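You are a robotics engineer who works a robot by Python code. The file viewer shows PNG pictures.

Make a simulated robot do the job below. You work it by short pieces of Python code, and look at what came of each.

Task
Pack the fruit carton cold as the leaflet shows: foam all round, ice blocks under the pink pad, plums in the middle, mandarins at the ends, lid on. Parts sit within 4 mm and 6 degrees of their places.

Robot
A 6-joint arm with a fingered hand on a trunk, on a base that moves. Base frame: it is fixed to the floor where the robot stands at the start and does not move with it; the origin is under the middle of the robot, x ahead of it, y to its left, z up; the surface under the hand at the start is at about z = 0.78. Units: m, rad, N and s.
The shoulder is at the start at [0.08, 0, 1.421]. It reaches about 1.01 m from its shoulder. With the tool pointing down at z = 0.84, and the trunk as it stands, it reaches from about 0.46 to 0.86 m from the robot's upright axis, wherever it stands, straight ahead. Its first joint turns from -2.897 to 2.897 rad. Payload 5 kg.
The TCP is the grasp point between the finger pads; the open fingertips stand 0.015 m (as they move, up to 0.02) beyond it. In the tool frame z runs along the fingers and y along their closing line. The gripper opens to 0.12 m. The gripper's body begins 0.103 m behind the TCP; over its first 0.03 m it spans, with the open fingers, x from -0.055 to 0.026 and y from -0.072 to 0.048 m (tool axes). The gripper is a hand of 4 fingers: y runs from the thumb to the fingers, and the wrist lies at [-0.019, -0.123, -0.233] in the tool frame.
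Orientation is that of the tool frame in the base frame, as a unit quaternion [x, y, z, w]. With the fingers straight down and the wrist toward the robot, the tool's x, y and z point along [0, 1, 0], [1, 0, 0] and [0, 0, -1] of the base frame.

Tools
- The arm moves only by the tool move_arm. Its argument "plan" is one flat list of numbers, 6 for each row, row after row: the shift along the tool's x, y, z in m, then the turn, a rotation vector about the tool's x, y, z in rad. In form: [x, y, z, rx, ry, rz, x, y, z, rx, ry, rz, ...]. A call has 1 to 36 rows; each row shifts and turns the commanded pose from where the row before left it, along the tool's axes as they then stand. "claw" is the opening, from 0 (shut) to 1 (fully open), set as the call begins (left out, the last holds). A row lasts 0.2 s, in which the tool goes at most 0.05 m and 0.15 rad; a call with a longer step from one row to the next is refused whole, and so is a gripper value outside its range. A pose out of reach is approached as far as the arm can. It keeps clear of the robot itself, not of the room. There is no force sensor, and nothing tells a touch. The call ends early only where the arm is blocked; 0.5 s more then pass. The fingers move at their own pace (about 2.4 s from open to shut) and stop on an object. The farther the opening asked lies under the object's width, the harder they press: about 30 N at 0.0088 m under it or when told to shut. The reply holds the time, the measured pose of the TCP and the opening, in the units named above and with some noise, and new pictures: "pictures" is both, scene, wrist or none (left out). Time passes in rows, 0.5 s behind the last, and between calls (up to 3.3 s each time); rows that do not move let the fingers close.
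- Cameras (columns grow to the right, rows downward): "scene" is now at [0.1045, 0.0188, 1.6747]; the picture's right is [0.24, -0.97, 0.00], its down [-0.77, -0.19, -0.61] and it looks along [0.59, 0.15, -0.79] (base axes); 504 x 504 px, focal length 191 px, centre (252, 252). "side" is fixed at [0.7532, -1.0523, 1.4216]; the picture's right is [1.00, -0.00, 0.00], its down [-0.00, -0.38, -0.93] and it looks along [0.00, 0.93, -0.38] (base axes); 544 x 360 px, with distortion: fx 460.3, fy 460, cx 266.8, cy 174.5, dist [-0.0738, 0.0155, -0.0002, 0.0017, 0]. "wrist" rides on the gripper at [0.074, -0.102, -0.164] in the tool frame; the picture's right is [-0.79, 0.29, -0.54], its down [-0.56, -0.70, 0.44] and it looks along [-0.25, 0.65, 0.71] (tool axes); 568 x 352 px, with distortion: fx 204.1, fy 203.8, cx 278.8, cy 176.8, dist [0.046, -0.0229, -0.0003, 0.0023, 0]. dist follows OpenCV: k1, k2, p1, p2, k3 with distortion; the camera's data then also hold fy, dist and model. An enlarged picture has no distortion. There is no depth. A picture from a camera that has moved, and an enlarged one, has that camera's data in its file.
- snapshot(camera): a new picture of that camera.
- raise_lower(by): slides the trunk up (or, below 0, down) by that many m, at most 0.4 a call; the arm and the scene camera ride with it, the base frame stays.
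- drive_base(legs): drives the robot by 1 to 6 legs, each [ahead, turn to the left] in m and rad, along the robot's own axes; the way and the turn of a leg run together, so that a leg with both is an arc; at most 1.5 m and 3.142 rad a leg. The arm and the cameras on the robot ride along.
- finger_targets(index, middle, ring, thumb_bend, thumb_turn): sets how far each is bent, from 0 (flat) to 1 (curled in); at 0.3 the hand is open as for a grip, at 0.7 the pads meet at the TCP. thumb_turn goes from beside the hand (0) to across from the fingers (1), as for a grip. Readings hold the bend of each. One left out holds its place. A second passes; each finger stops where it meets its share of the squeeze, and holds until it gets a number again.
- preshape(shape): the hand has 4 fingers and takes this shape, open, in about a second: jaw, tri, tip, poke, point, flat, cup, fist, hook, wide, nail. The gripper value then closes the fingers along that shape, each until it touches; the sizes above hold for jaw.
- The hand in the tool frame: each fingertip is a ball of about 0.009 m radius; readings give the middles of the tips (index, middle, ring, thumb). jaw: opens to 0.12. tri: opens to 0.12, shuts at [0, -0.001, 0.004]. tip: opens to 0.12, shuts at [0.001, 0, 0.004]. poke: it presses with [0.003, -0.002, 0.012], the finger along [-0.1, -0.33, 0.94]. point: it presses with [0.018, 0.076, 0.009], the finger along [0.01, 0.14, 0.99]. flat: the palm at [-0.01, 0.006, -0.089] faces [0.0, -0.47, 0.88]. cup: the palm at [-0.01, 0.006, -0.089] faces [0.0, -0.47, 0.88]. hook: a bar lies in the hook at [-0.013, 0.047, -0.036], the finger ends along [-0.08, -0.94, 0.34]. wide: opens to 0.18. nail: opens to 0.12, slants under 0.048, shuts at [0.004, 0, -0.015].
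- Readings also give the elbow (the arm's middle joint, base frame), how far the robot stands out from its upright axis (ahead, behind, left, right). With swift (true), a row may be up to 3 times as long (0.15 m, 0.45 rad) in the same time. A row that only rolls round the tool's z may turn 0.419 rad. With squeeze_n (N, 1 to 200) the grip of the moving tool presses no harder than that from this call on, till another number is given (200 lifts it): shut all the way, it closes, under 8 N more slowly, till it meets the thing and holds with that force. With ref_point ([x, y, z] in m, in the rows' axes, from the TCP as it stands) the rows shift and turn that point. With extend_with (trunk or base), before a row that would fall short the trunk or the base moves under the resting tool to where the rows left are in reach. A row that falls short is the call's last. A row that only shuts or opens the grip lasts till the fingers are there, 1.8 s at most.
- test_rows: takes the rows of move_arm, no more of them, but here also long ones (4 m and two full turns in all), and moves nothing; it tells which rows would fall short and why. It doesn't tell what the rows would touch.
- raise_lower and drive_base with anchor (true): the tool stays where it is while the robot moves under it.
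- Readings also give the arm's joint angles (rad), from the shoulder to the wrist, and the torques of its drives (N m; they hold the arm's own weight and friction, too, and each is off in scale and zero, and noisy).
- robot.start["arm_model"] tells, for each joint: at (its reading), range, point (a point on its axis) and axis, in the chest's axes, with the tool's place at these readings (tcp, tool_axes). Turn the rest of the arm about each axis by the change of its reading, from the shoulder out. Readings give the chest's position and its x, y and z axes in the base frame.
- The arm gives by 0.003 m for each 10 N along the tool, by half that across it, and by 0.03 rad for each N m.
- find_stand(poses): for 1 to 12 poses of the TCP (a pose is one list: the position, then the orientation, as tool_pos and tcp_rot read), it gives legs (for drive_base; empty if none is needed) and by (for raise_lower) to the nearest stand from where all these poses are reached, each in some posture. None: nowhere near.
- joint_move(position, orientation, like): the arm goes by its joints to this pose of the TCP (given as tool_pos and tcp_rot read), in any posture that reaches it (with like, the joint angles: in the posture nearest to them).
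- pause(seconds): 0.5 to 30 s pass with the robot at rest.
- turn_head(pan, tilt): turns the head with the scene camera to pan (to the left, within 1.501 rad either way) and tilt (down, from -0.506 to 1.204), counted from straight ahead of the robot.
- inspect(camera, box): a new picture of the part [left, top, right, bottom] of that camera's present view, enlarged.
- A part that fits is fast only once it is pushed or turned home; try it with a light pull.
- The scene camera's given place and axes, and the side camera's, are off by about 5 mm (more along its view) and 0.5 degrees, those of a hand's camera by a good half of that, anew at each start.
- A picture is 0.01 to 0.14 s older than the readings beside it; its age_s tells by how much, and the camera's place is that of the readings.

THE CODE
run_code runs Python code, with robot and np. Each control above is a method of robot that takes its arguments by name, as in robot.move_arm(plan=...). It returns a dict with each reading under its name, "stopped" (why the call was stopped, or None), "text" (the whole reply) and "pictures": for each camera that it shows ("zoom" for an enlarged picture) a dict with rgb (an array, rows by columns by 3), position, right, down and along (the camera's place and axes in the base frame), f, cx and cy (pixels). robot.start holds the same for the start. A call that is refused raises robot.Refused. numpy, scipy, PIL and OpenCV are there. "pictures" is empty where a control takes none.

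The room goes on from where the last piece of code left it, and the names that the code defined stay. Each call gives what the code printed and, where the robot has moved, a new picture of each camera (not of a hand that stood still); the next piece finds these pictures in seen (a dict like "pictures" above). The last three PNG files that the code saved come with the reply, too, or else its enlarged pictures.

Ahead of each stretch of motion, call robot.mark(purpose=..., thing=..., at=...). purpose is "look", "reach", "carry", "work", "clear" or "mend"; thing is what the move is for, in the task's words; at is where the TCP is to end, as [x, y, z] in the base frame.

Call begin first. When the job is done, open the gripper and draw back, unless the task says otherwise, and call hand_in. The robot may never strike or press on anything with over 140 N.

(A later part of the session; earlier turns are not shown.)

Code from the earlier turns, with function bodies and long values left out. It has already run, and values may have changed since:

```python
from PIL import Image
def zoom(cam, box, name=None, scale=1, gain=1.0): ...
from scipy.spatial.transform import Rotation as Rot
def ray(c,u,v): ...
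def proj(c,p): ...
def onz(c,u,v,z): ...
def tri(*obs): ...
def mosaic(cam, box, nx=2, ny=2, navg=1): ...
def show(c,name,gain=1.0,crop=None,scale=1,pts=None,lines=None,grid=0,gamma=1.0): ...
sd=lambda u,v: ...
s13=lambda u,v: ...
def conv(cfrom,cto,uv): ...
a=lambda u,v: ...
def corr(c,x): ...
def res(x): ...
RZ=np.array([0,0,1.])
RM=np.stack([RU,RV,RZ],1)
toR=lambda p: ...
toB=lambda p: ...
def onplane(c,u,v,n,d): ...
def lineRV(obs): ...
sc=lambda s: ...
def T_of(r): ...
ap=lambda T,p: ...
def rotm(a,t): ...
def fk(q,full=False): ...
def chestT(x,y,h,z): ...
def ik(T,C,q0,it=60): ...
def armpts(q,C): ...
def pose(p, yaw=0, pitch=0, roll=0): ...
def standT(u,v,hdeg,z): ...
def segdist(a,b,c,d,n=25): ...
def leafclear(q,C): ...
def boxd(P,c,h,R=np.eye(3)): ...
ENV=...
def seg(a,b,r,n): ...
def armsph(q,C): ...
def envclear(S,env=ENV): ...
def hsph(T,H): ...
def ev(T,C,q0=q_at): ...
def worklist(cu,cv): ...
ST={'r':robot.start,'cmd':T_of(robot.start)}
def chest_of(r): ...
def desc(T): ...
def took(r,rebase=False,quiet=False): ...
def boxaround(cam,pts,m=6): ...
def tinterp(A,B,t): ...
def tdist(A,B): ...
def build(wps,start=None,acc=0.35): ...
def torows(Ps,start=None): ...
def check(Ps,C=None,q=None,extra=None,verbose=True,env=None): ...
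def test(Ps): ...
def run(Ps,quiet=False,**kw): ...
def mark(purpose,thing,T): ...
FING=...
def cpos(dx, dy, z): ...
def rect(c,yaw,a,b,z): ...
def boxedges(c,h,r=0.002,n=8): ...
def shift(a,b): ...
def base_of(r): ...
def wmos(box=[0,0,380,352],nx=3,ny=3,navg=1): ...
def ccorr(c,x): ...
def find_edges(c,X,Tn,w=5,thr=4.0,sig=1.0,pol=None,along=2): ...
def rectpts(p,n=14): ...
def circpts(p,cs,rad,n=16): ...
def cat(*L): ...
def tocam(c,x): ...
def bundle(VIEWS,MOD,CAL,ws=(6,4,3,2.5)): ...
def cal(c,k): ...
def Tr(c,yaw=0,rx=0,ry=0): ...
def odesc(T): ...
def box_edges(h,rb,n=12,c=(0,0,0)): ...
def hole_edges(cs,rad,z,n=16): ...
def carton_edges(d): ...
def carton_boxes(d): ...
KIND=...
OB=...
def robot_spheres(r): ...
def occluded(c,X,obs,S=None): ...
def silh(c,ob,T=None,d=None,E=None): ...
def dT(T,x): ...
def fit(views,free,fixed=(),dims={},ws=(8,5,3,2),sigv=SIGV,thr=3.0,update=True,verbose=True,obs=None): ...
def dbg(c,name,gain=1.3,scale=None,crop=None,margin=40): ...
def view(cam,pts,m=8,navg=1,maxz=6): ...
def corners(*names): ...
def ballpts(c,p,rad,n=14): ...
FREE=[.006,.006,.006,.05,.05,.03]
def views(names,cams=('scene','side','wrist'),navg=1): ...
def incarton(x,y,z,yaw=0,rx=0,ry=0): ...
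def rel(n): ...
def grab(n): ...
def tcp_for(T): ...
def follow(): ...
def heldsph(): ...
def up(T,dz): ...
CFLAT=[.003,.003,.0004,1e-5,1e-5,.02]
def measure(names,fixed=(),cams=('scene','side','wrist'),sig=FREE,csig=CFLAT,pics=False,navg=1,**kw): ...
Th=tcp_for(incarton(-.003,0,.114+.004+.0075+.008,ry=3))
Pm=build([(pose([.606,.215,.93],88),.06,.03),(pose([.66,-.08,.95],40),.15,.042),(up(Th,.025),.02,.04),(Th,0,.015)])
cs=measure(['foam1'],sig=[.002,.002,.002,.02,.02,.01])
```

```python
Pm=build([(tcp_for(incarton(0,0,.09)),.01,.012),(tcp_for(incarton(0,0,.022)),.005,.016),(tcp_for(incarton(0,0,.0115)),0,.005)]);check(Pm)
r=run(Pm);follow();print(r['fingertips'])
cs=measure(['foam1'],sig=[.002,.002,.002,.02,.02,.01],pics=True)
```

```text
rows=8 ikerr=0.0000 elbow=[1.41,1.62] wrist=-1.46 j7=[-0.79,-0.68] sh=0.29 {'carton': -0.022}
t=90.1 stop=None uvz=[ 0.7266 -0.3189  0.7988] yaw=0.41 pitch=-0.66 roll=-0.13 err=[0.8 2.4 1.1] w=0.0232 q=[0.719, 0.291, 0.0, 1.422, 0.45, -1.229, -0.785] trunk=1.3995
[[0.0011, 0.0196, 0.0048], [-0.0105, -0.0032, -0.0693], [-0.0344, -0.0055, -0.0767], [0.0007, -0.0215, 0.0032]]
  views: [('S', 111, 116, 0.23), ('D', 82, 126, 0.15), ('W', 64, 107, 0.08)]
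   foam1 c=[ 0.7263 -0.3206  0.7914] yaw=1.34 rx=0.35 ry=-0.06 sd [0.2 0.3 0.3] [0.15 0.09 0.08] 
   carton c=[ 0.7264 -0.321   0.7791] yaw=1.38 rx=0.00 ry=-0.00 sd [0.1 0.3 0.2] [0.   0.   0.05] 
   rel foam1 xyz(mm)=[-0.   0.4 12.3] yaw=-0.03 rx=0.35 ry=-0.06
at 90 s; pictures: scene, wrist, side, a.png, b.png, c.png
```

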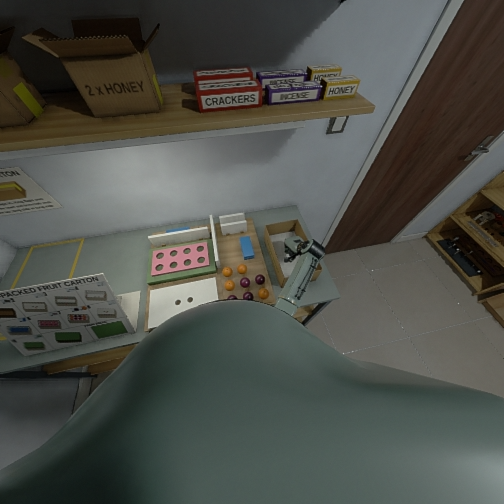

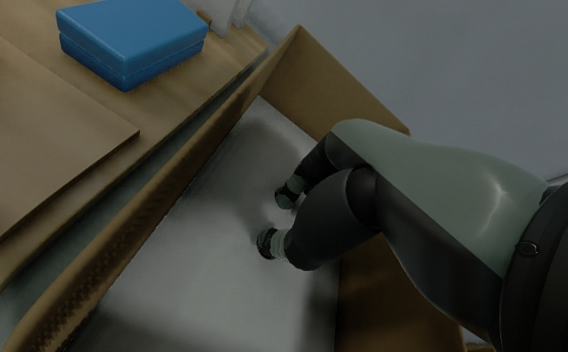

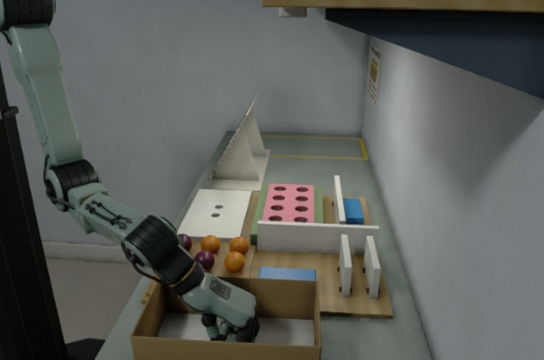

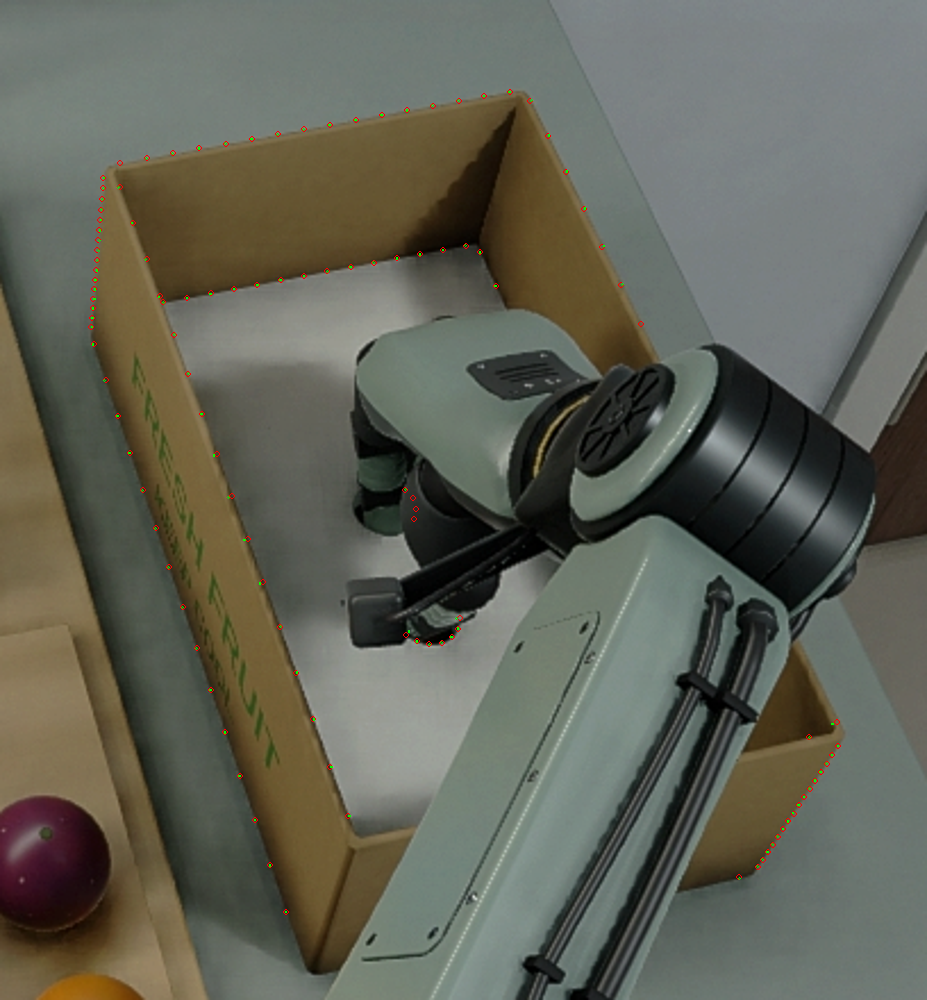

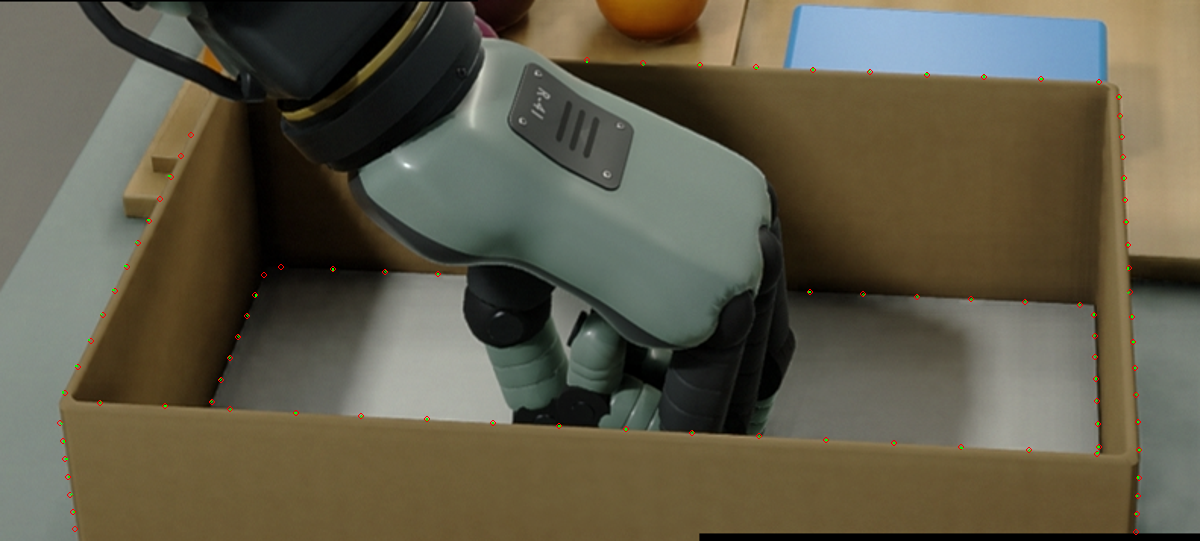

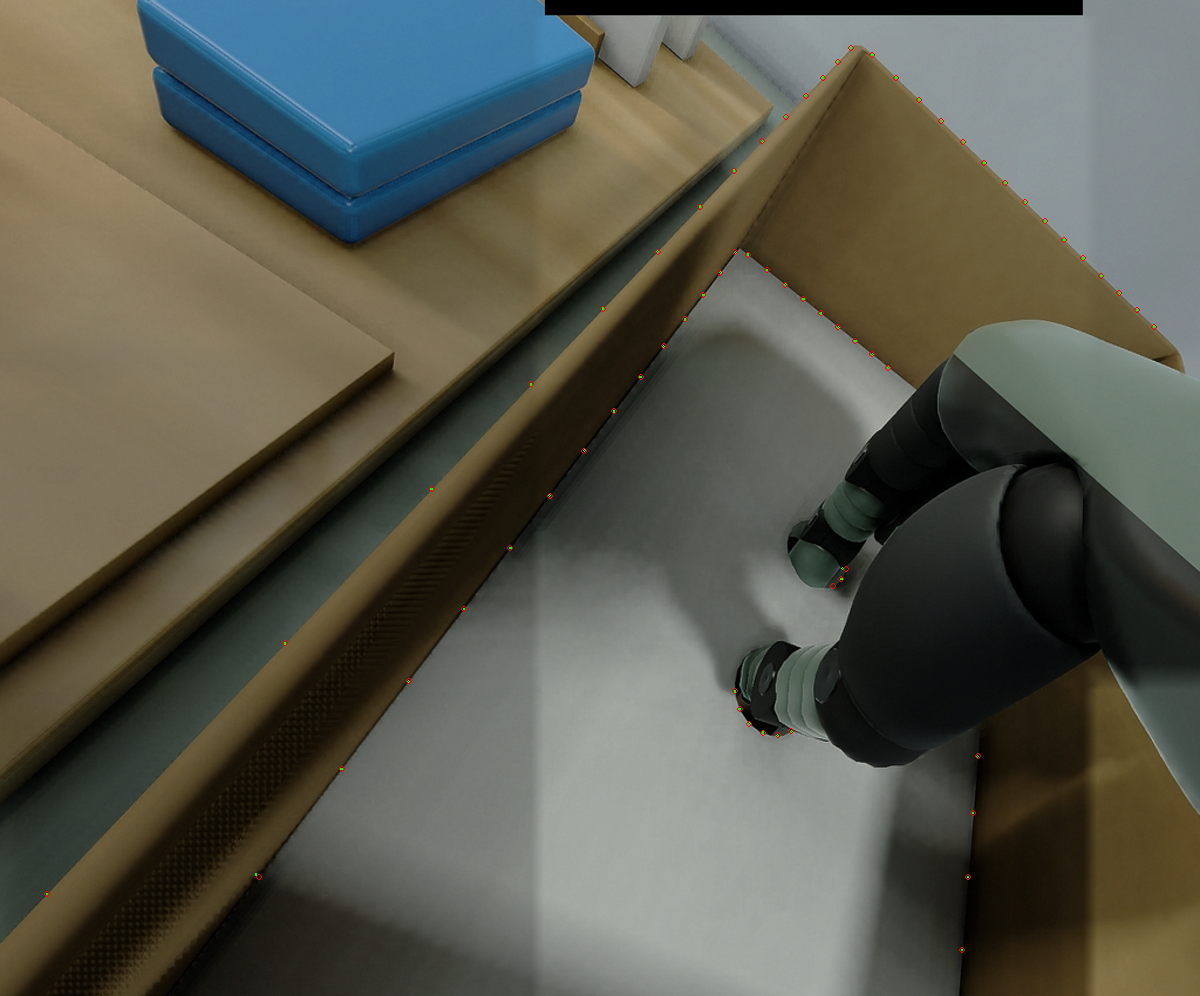

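```python
del ENV['carton']
def cartenv():
    T=OB['carton']['T'];Rr=RM.T@T[:3,:3]
    for i,(c,h) in enumerate(carton_boxes(OB['carton']['d'])[:4]):ENV['cw%d'%i]=(toR(ap(T,c)),h,Rr)
cartenv()
OB['foam1']['T']=incarton(0,.0003,.0115);INC={'foam1':np.linalg.inv(OB['carton']['T'])@OB['foam1']['T']}
T=ST['cmd']
Tg=pose([.9447,.2225,.864],.2);Th=up(Tg,.065)
Pm=[T]*2+build([(up(T,.02),.005,.012),(up(T,.135),.05,.04),(pose([.86,.05,.955],0),.15,.046),(Th,0,.046)])
check(Pm,extra=FING[:5]);test(Pm)
mark('clear','foam floor plate',up(T,.135))
r=run(Pm,claw=0.27)
mark('reach','long foam wall',Tg)
r=took(robot.preshape(shape='jaw'))
cs=fit(views(['L1','pad']),{'L1':[.002,.002,.001,.005,.005,.01]},fixed=['pad','L2'],dims={'L1':[.001,.0005,.002,1e-5]})
cs=measure(['foam1'],cams=('scene','side'),sig=[.002,.002,.002,.01,.01,.01])
```

```text
rows=21 ikerr=0.0000 elbow=[1.14,1.86] wrist=-1.56 j7=[-0.79,0.35] sh=0.29 {'table': -0.001, 'parts': 0.066, 'L2': 0.06, 'cw0': 0.059, 'cw2': 0.032, 'cw3': 0.027}
test: every row is in reach
fingertips at the last pose, as now bent (base frame): [[0.983, 0.128, 0.925], [0.959, 0.118, 0.999], [0.955, 0.096, 1.007], [0.942, 0.131, 0.926]]
t=95.8 stop=None uvz=[0.9464 0.2225 0.9302] yaw=0.17 pitch=-0.17 roll=-0.15 err=[1.7 0.  1.2] w=0.0341 q=[-0.356, 0.691, 0.0, 1.148, -0.22, -1.227, 0.351] trunk=1.3994
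t=96.7 stop=None uvz=[0.9465 0.2222 0.9297] yaw=0.17 pitch=-0.17 roll=-0.15 err=[ 1.8 -0.3  0.7] w=0.1099 q=[-0.354, 0.689, 0.0, 1.148, -0.22, -1.227, 0.349] trunk=1.4013
  views: [('S', 159, 168, 0.12), ('D', 192, 205, 0.22), ('W', 73, 178, 0.09)]
   L1 c=[0.9447 0.2178 0.8315] yaw=90.25 rx=-0.11 ry=-0.08 sd [0.1 0.2 0.4] [0.09 0.17 0.05] [0.3006 0.0148 0.0772 0.0005]
  views: [('S', 177, 187, 0.22), ('D', 98, 142, 0.19)]
   foam1 c=[ 0.726  -0.321   0.7907] yaw=1.21 rx=0.12 ry=0.05 sd [0.2 0.4 0.3] [0.23 0.09 0.1 ] 
   carton c=[ 0.7262 -0.3212  0.7793] yaw=1.33 rx=0.00 ry=-0.00 sd [0.1 0.3 0.2] [0.   0.   0.05] 
   rel foam1 xyz(mm)=[-0.2  0.2 11.4] yaw=-0.13 rx=0.12 ry=0.05
at 97 s; pictures: scene, wrist, side, 465_zoom.png, 467_zoom.png, 468_zoom.png
```

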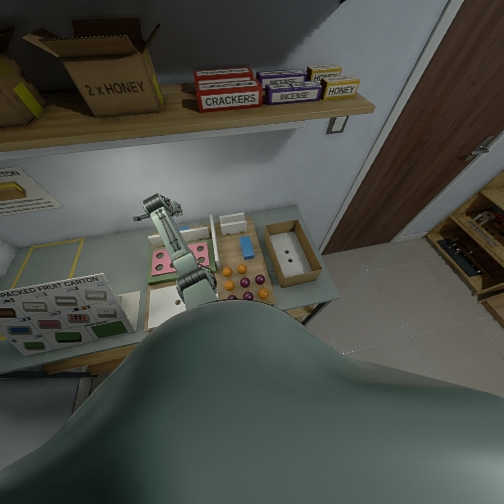

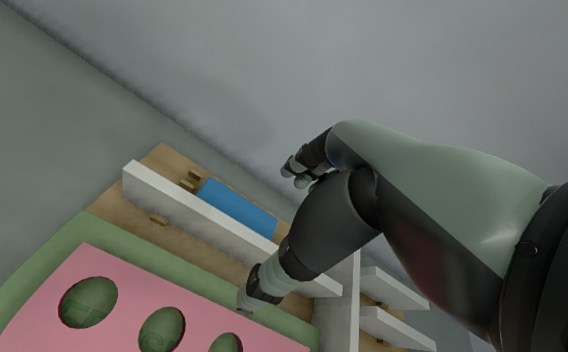

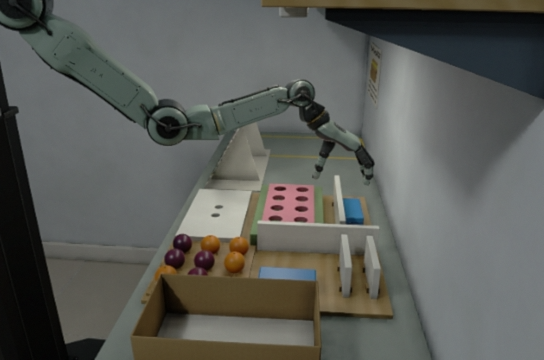

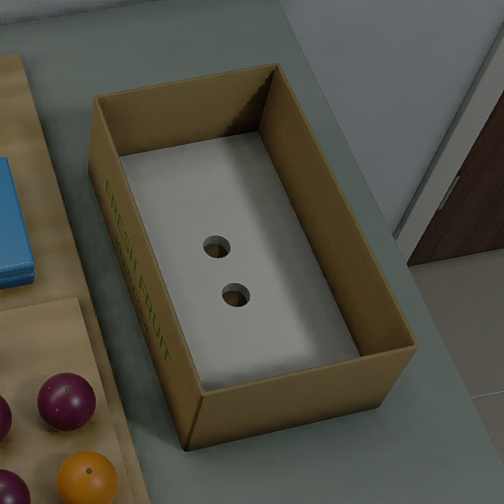

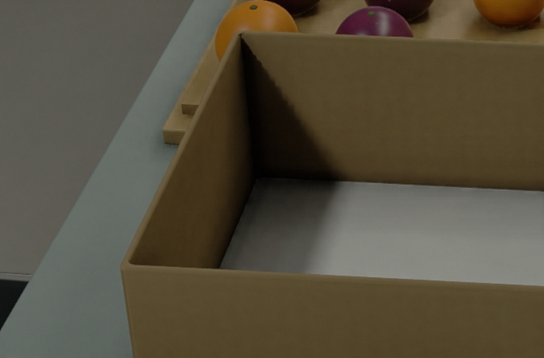

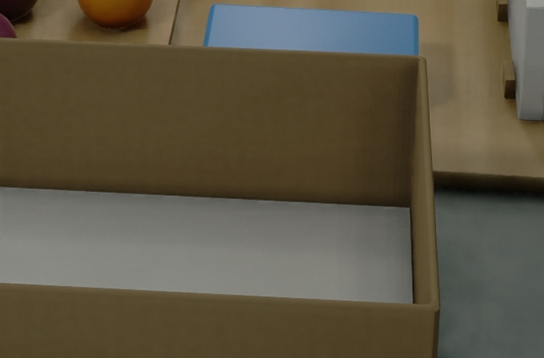

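```python
def tiny():
    Image.new('RGB',(8,8)).save('z.png')
P=toB([[.95,.38,.79],[1.05,.38,.79],[.95,.08,.79],[1.05,.08,.83]])
vs=[view('wrist',P,navg=2),view('side',P,navg=2)]
cs=fit(vs,{'iB1':[.003,.003,.002,.02,.02,.02]},fixed=['L1'],dims={'iB1':[.002,.002,.001,.001]})
dbg(cs[0],'a.png',1.6,crop=[0,0,*cs[0]['rgb'].shape[1::-1]]);dbg(cs[1],'b.png',1.3,crop=[0,0,*cs[1]['rgb'].shape[1::-1]])
```

```text
views: [('W', 49, 52, 0.18), ('D', 52, 69, 0.13)]
   iB1 c=[0.9837 0.2357 0.8187] yaw=0.01 rx=-0.69 ry=-0.20 sd [1.  0.4 0.3] [0.32 0.61 0.19] [0.0572 0.1275 0.0175 0.0033]
at 97 s; pictures: a.png, b.png
```

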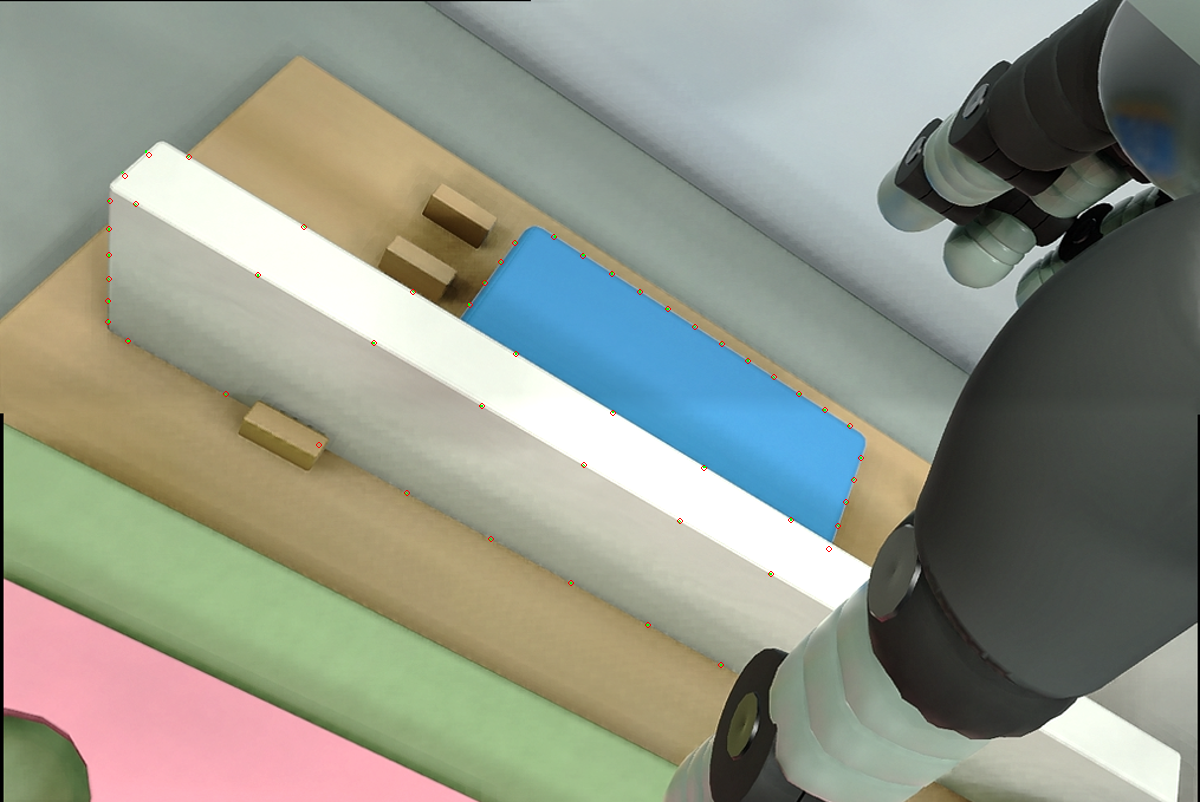

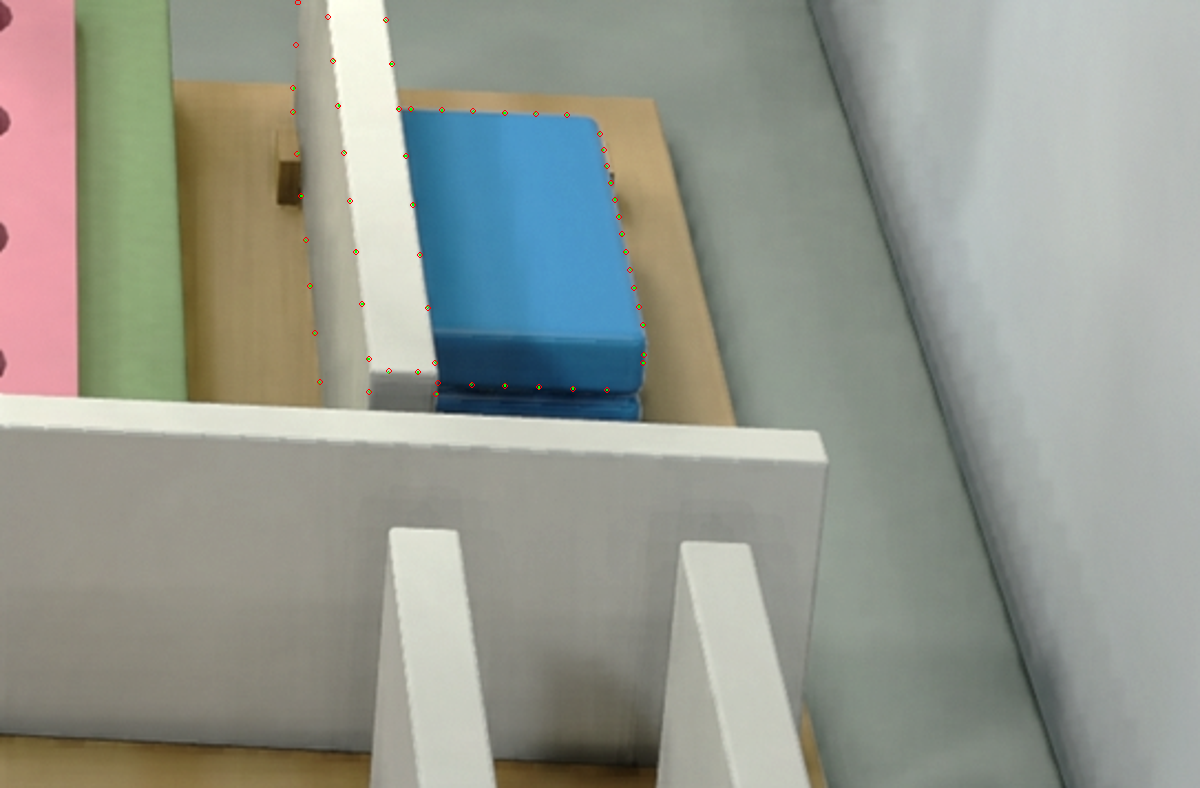

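```python
OB['iB1']['T']=Tr([.9837,.2357,.8187],.1)
Tg=pose([.9437,.2225,.8635],.25)
Pm=build([(Tg,0,.025)]);print(len(Pm))
r=run(Pm+[Tg]*(10-len(Pm)),claw=0,squeeze_n=10);print(r['fingertips'],r['bend'])
Tn=T_of(r)
Hc=view('side',ap(Tn,[[0,-.07,.03],[0,.07,.03],[0,-.07,-.13],[0,.07,-.13]]),navg=3);Hc['ft']=r['fingertips']
def toolgrid(T,x,ys,zs): return [(ap(T,[x,y,zs[0]]),ap(T,[x,y,zs[-1]])) for y in ys]+[(ap(T,[x,ys[0],z]),ap(T,[x,ys[-1],z])) for z in zs]
show(Hc,'a.png',1.6,scale=2.6,grid=50,pts=ap(Tn,r['fingertips']))
```

```text
4
t=99.3 stop=None uvz=[0.9453 0.223  0.8638] yaw=0.17 pitch=-0.17 roll=-0.15 err=[1.6 0.5 0.3] w=0.0483 q=[-0.358, 0.675, 0.0, 0.981, -0.239, -1.051, 0.398] trunk=1.4013
[[0.0069, 0.0293, 0.0054], [-0.0135, 0.0311, 0.0037], [-0.0346, 0.0336, 0.0005], [-0.0004, -0.0371, 0.0024]] [0.56, 0.56, 0.54, 0.52, 1.0]
at 100 s; pictures: scene, wrist, side, a.png
```

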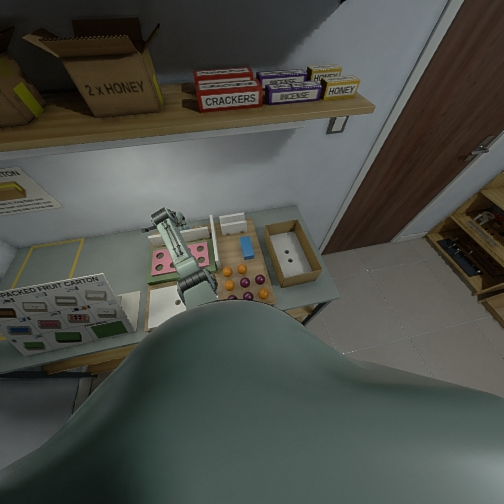

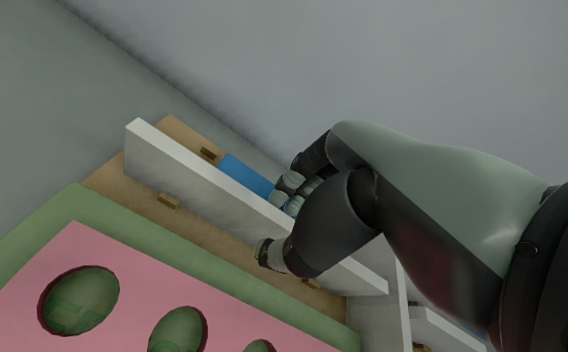

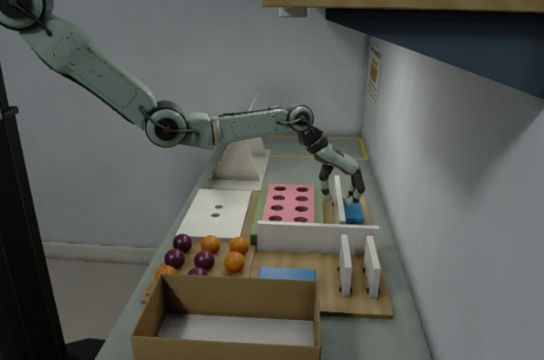

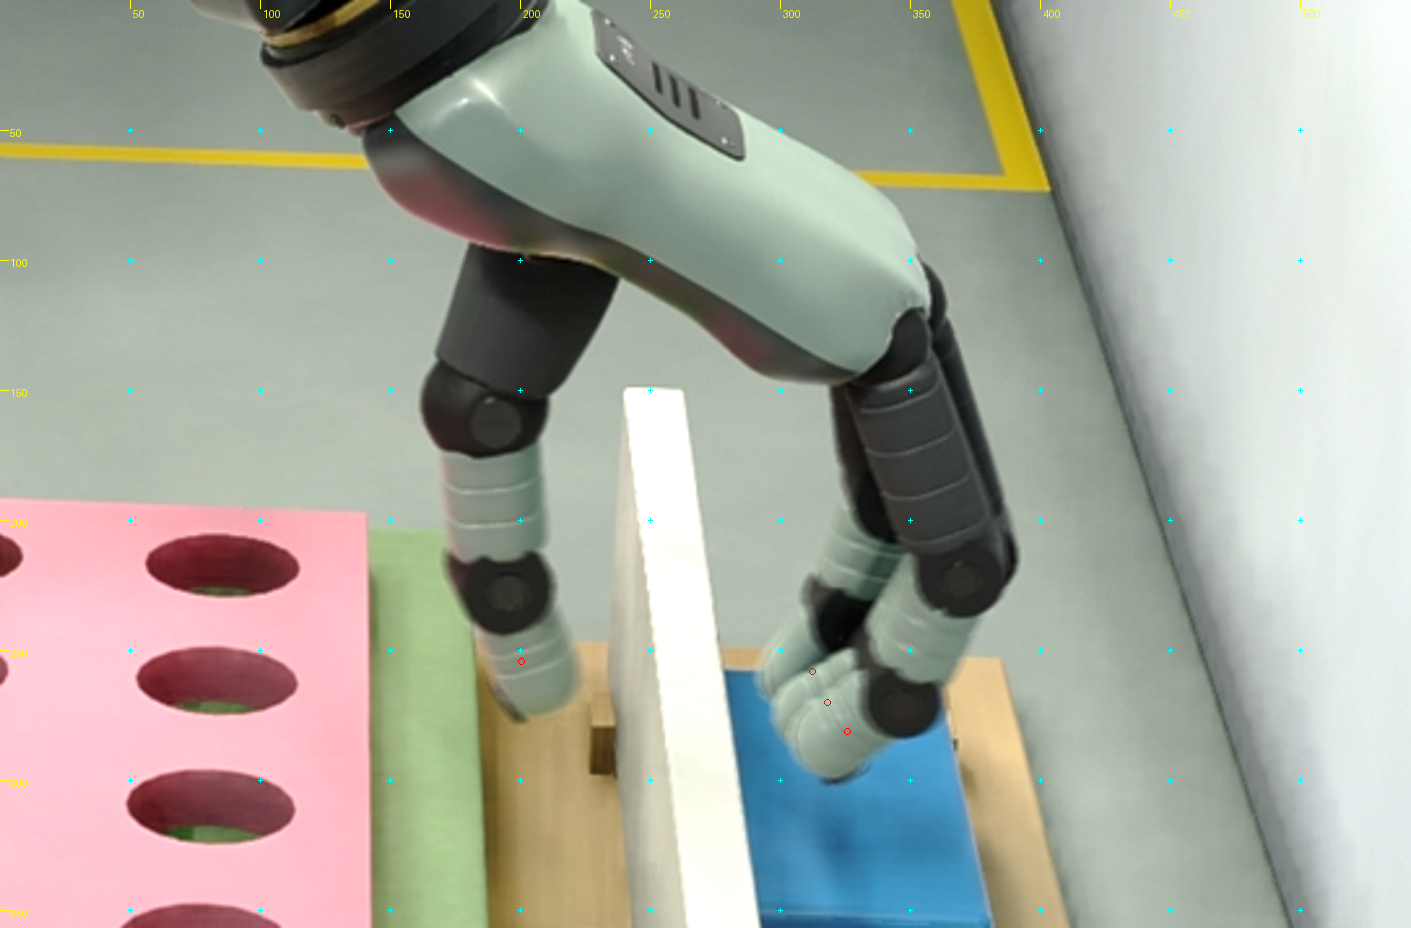

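```python
r=run([Tg]);print(r['fingertips'],r['bend'])
Tn=T_of(r)
Hc2=view('side',ap(Tn,[[0,-.07,.03],[0,.07,.03],[0,-.07,-.13],[0,.07,-.13]]),navg=3);Hc2['ft']=r['fingertips']
show(Hc2,'a.png',1.6,scale=2.6,grid=50,pts=ap(Tn,r['fingertips']))
cs=fit(views(['L1']),{'L1':[.002,.002,.001,.03,.03,.02]},fixed=['pad'])
def intool(c,uv,x,s=2.6):
    T=c['T'];return ap(np.linalg.inv(T),onplane(c,*sc(s)(*uv),T[:3,0],T[:3,0]@T[:3,3]+x))
for nm,uv,x in[('rMCP',(900,350),-.042),('rPIP',(960,579),-.046),('rDIP',(903,703),-.045),('rTip',(830,742),-.036),('tMCP',(495,424),-.007),('tIP',(508,593),-.008),('tTip',(537,675),0),('palm1',(770,376),-.045),('palm0',(620,278),-.04)]:print(nm,intool(Hc,uv,x))
```

```text
t=101.2 stop=None uvz=[0.9453 0.2231 0.8643] yaw=0.25 pitch=-0.25 roll=-0.23 err=[1.6 0.6 0.8] w=0.0087 q=[-0.358, 0.675, 0.0, 0.981, -0.239, -1.051, 0.394] trunk=1.4013
[[0.0082, 0.009, 0.0057], [-0.0148, 0.0097, 0.0037], [-0.0352, 0.0092, 0.0008], [-0.0001, -0.0212, 0.0041]] [0.69, 0.69, 0.7, 0.64, 1.0]
  views: [('S', 129, 141, 0.13), ('D', 112, 127, 0.2), ('W', 43, 166, 0.15)]
   L1 c=[0.942  0.2175 0.832 ] yaw=89.97 rx=-4.88 ry=-0.13 sd [0.2 0.3 0.3] [0.12 0.17 0.08] 
rMCP [-0.042   0.0377 -0.0937]
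rPIP [-0.046   0.0538 -0.0424]
rDIP [-0.045   0.0439 -0.0118]
rTip [-0.036   0.0297  0.0026]
tMCP [-0.007  -0.0461 -0.0589]
tIP [-0.008  -0.0413 -0.0181]
tTip [ 0.     -0.0334  0.0057]
palm1 [-0.045   0.0103 -0.0879]
palm0 [-0.04   -0.0224 -0.1074]
at 101 s; pictures: scene, wrist, side, a.png
```

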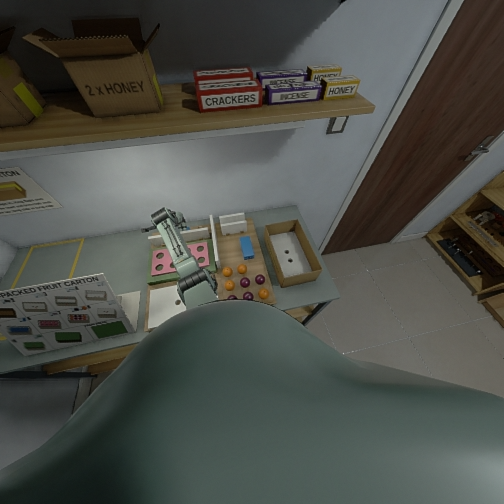

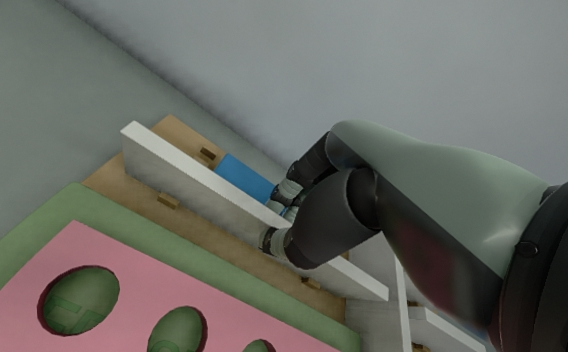

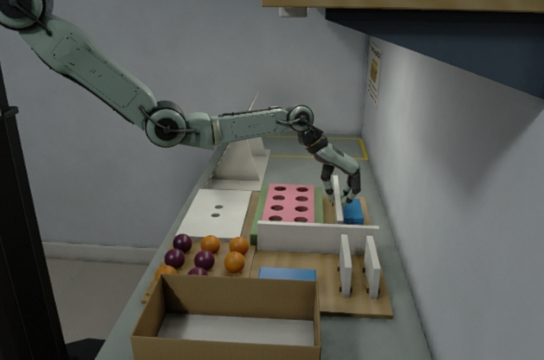

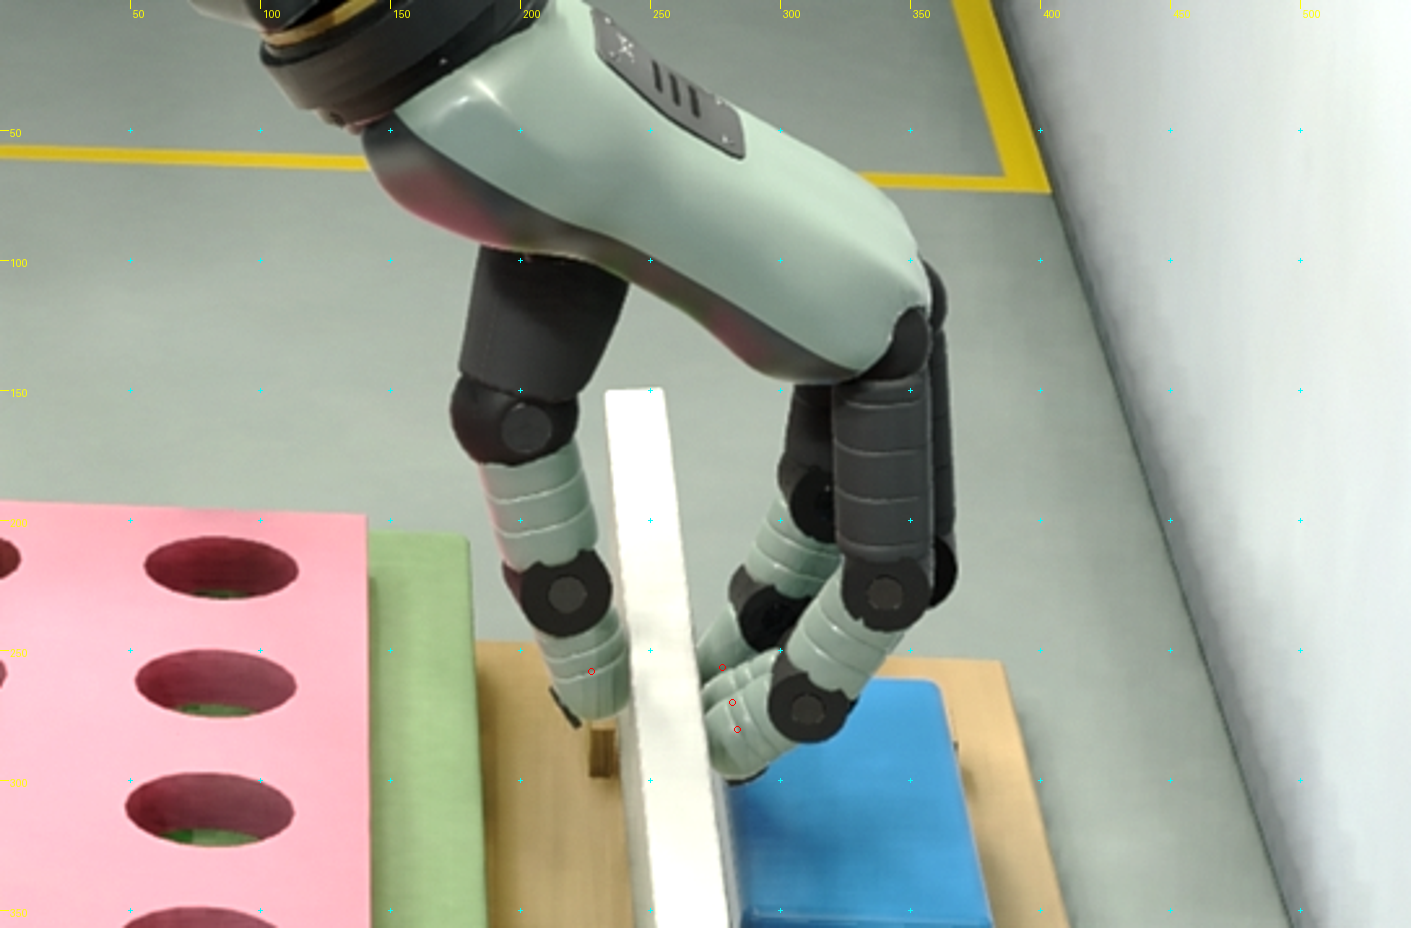

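```python
grab('L1');T=ST['cmd']
ENV['ends']=([.975,-.072,.83],[.038,.07,.04],np.eye(3))
Th=tcp_for(incarton(0,.0476,.114+.005+.0386));print(desc(Th))
Pm=build([(up(T,.03),.01,.015),(pose([.93,.21,.975],-3),.05,.04),(pose([.80,-.08,.99],-50,3),.12,.046),(up(Th,.02),.015,.04),(Th,0,.015)])
check(Pm,extra=heldsph());test(Pm)
mark('carry','long foam wall',tcp_for(incarton(0,.0476,.0576)))
r=run(Pm);follow();print(r['fingertips'])
cs=measure(['L1'],sig=[.004,.004,.003,.06,.03,.03],pics=True,ws=(12,8,5,3,2));grab('L1')
```

```text
uvz=[ 0.7302 -0.2779  0.9682] yaw=-88.40 pitch=4.88 roll=-0.10
rows=19 ikerr=0.0000 elbow=[1.01,1.87] wrist=-1.95 j7=[0.37,0.94] sh=0.40 {'table': 0.021, 'parts': -0.026, 'L2': 0.009, 'cw0': 0.003, 'cw1': 0.004, 'cw3': 0.023, 'ends': 0.051}
test: every row is in reach
fingertips at the last pose, as now bent (base frame): [[0.707, -0.357, 0.963], [0.684, -0.356, 0.964], [0.664, -0.354, 0.967], [0.701, -0.326, 0.967]]
t=105.3 stop=None uvz=[ 0.7305 -0.2778  0.9672] yaw=-88.53 pitch=4.58 roll=-0.05 err=[ 0.3  0.  -1. ] w=0.0074 q=[0.323, 0.428, 0.0, 1.756, -0.559, -1.911, 0.946] trunk=1.4013
[[0.0067, 0.0103, 0.0052], [-0.0148, 0.0097, 0.0037], [-0.0354, 0.0079, 0.0002], [0.0002, -0.0188, 0.0044]]
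  views: [('S', 93, 107, 0.37), ('D', 99, 141, 0.46), ('W', 123, 130, 0.3)]
   L1 c=[ 0.7262 -0.2724  0.9353] yaw=-1.94 rx=1.78 ry=0.46 sd [0.2 0.3 0.2] [0.13 0.07 0.05] 
   carton c=[ 0.7262 -0.3214  0.7793] yaw=1.42 rx=0.00 ry=-0.00 sd [0.1 0.3 0.2] [0.   0.   0.05] 
   rel L1 xyz(mm)=[  1.2  48.9 156. ] yaw=-3.36 rx=1.78 ry=0.46
at 105 s; pictures: scene, wrist, side, a.png, b.png, c.png
```

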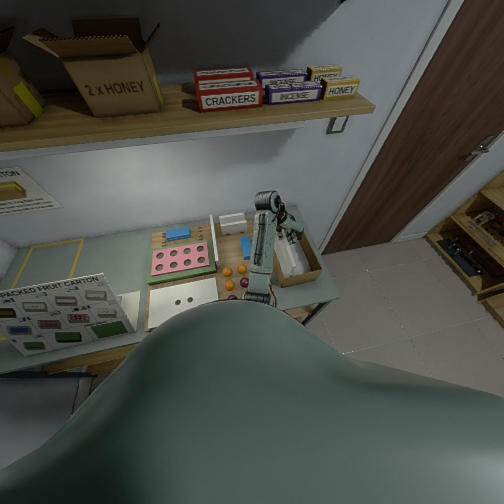

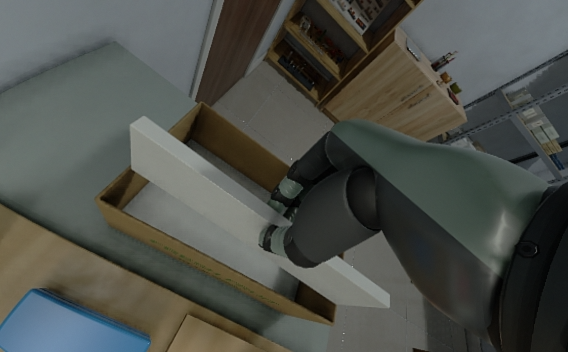

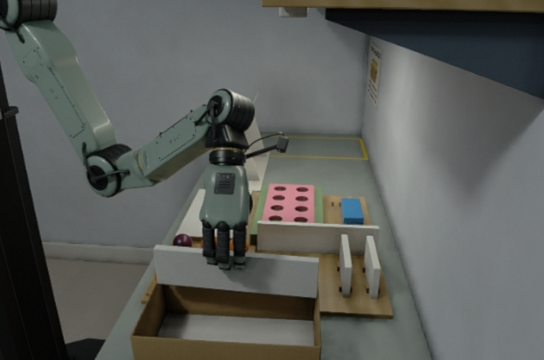

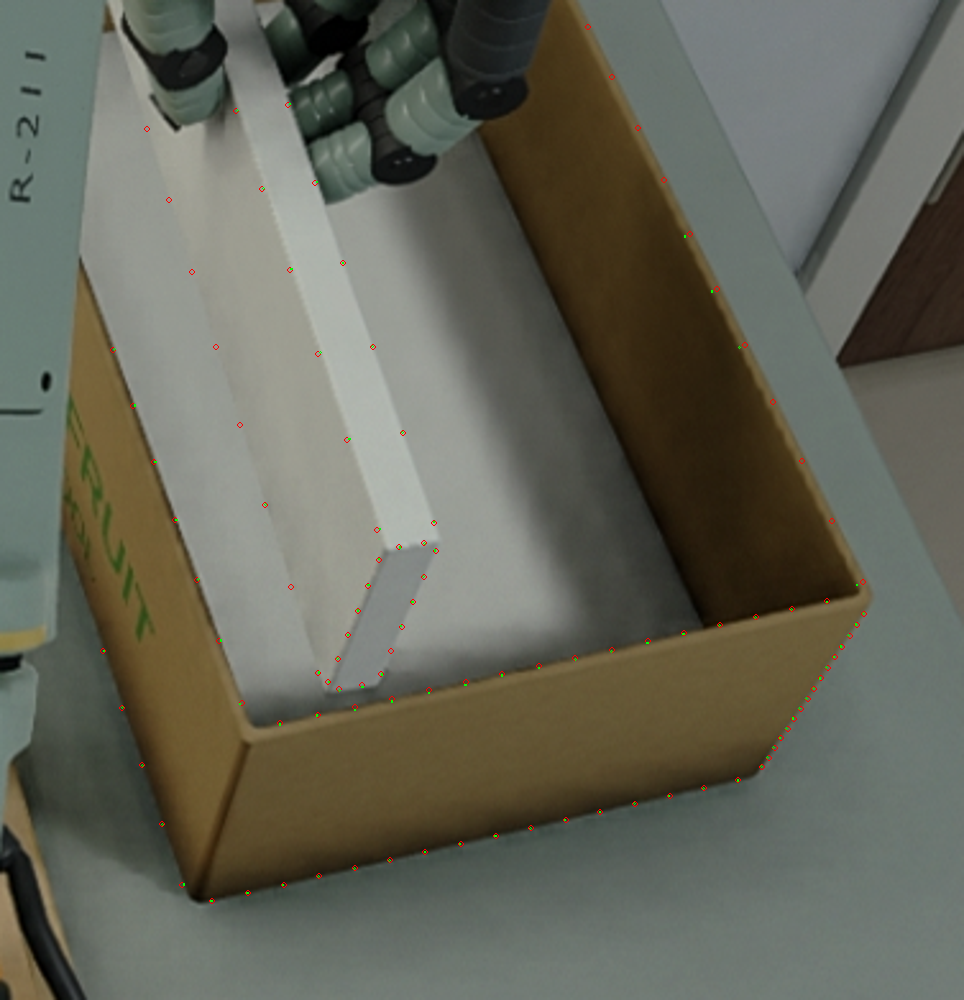

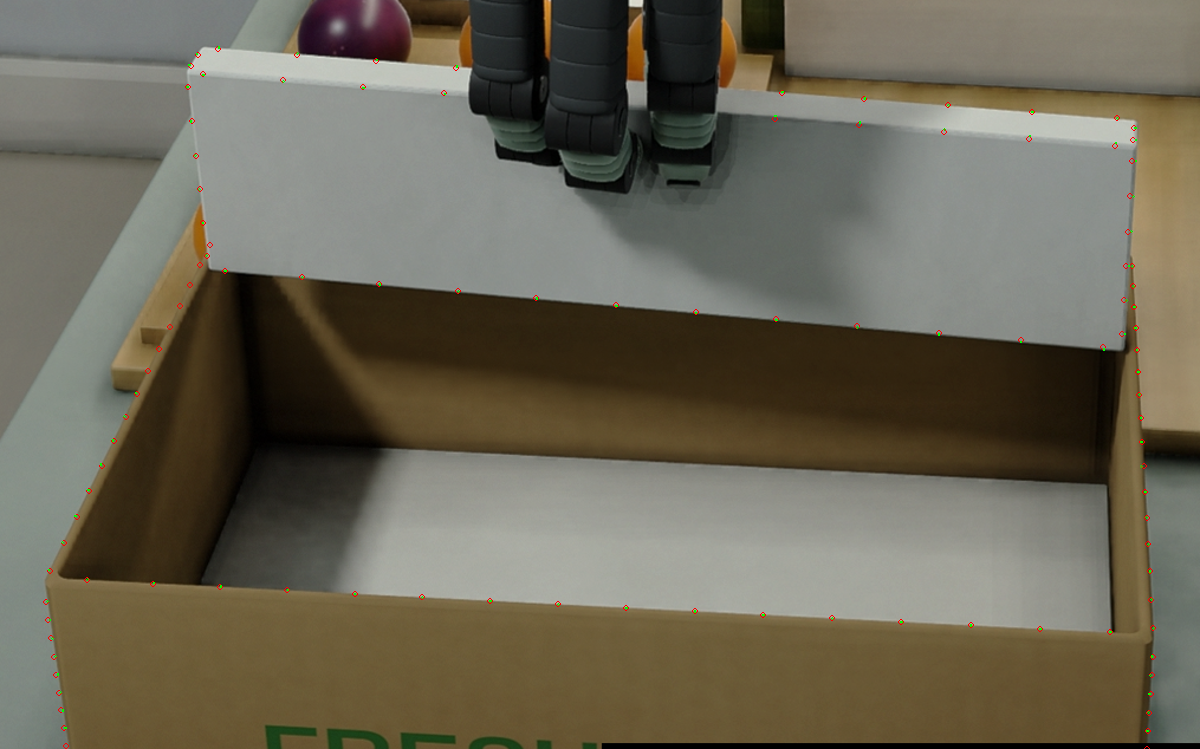

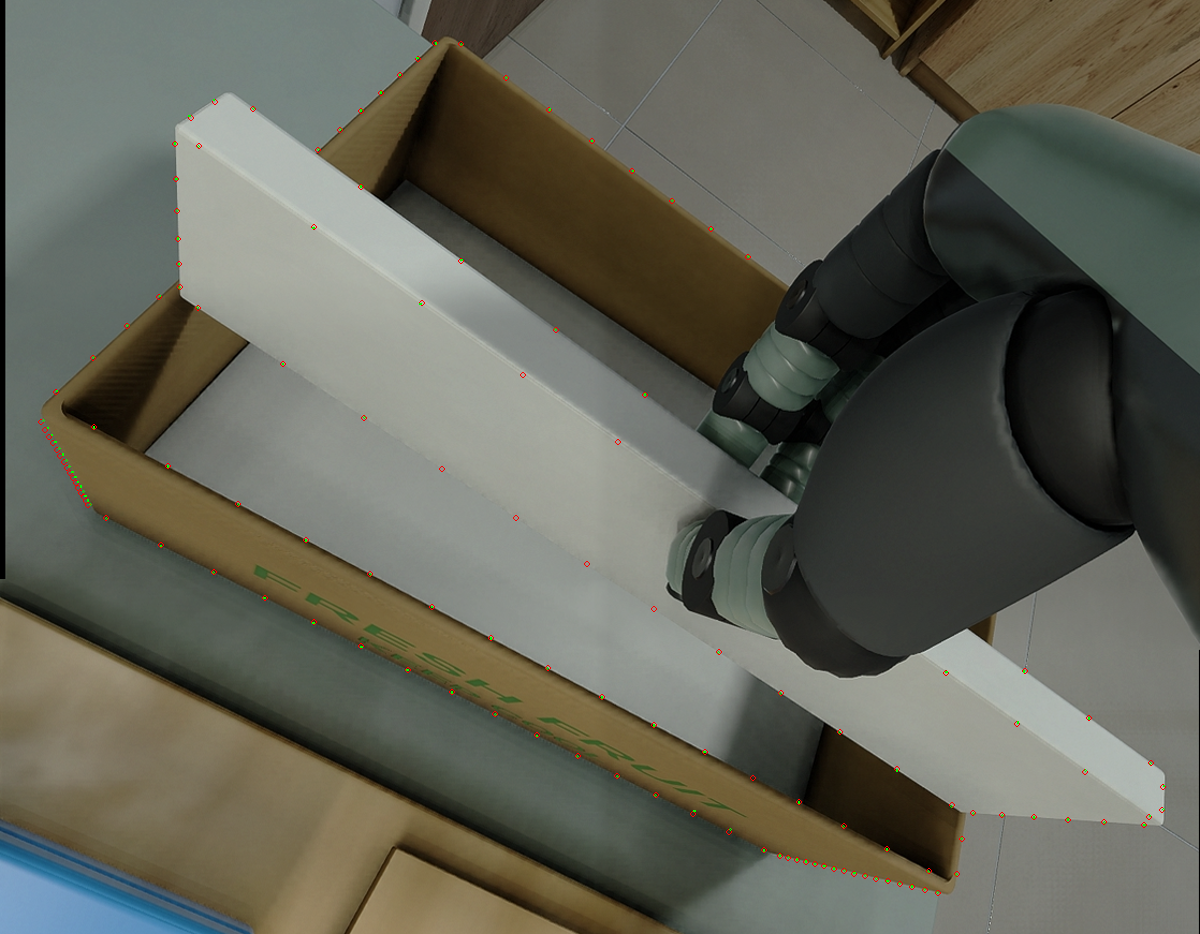

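```python
OB['L1']['d']=[.3015,.015,.078,.0015]
cs=measure(['L1'],sig=[.002,.002,.002,.02,.02,.02],dims={'L1':[.001,.0005,.001,.0007]},ws=(4,3,2));grab('L1')
r=run(build([(tcp_for(incarton(0,.0476,.114+.003+.039)),0,.01)]));follow()
cs=measure(['L1'],sig=[.002,.002,.002,.02,.02,.02],ws=(5,3,2));grab('L1');tiny()
```

```text
views: [('S', 80, 93, 0.33), ('D', 90, 132, 0.13), ('W', 116, 121, 0.22)]
   L1 c=[ 0.7264 -0.2721  0.9349] yaw=-2.00 rx=1.84 ry=0.56 sd [0.1 0.3 0.2] [0.14 0.06 0.05] [0.302  0.015  0.0787 0.0013]
   carton c=[ 0.7262 -0.3211  0.7791] yaw=1.35 rx=0.00 ry=-0.00 sd [0.1 0.3 0.2] [0.   0.   0.05] 
   rel L1 xyz(mm)=[  1.3  49.  155.8] yaw=-3.35 rx=1.84 ry=0.56
t=106.3 stop=None uvz=[ 0.729  -0.2775  0.9687] yaw=-85.19 pitch=2.98 roll=0.55 err=[0.1 0.5 0.1] w=0.0077 q=[0.319, 0.4, 0.0, 1.796, -0.562, -1.873, 0.901] trunk=1.4013
  views: [('S', 86, 91, 0.24), ('D', 91, 130, 0.12), ('W', 114, 122, 0.24)]
   L1 c=[ 0.7247 -0.2737  0.9361] yaw=1.35 rx=0.14 ry=-0.09 sd [0.1 0.3 0.2] [0.13 0.07 0.05] 
   carton c=[ 0.7262 -0.3212  0.7792] yaw=1.39 rx=0.00 ry=-0.00 sd [0.1 0.3 0.2] [0.   0.   0.05] 
   rel L1 xyz(mm)=[ -0.4  47.5 157. ] yaw=-0.05 rx=0.14 ry=-0.09
at 106 s; pictures: scene, wrist, side, z.png
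```

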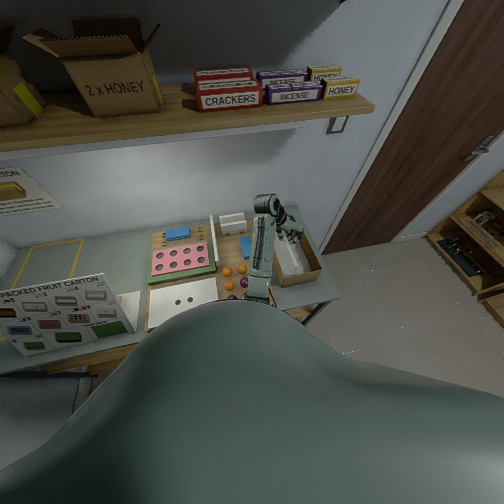

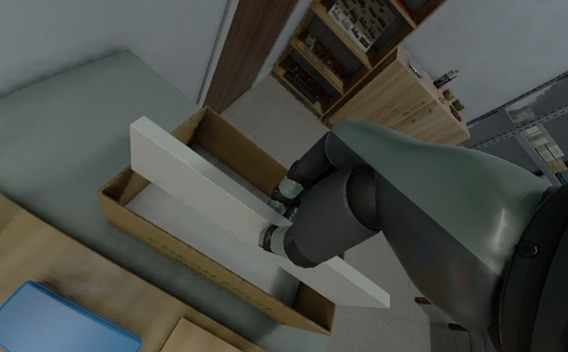

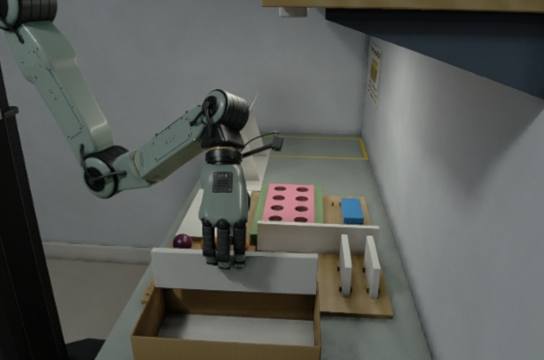

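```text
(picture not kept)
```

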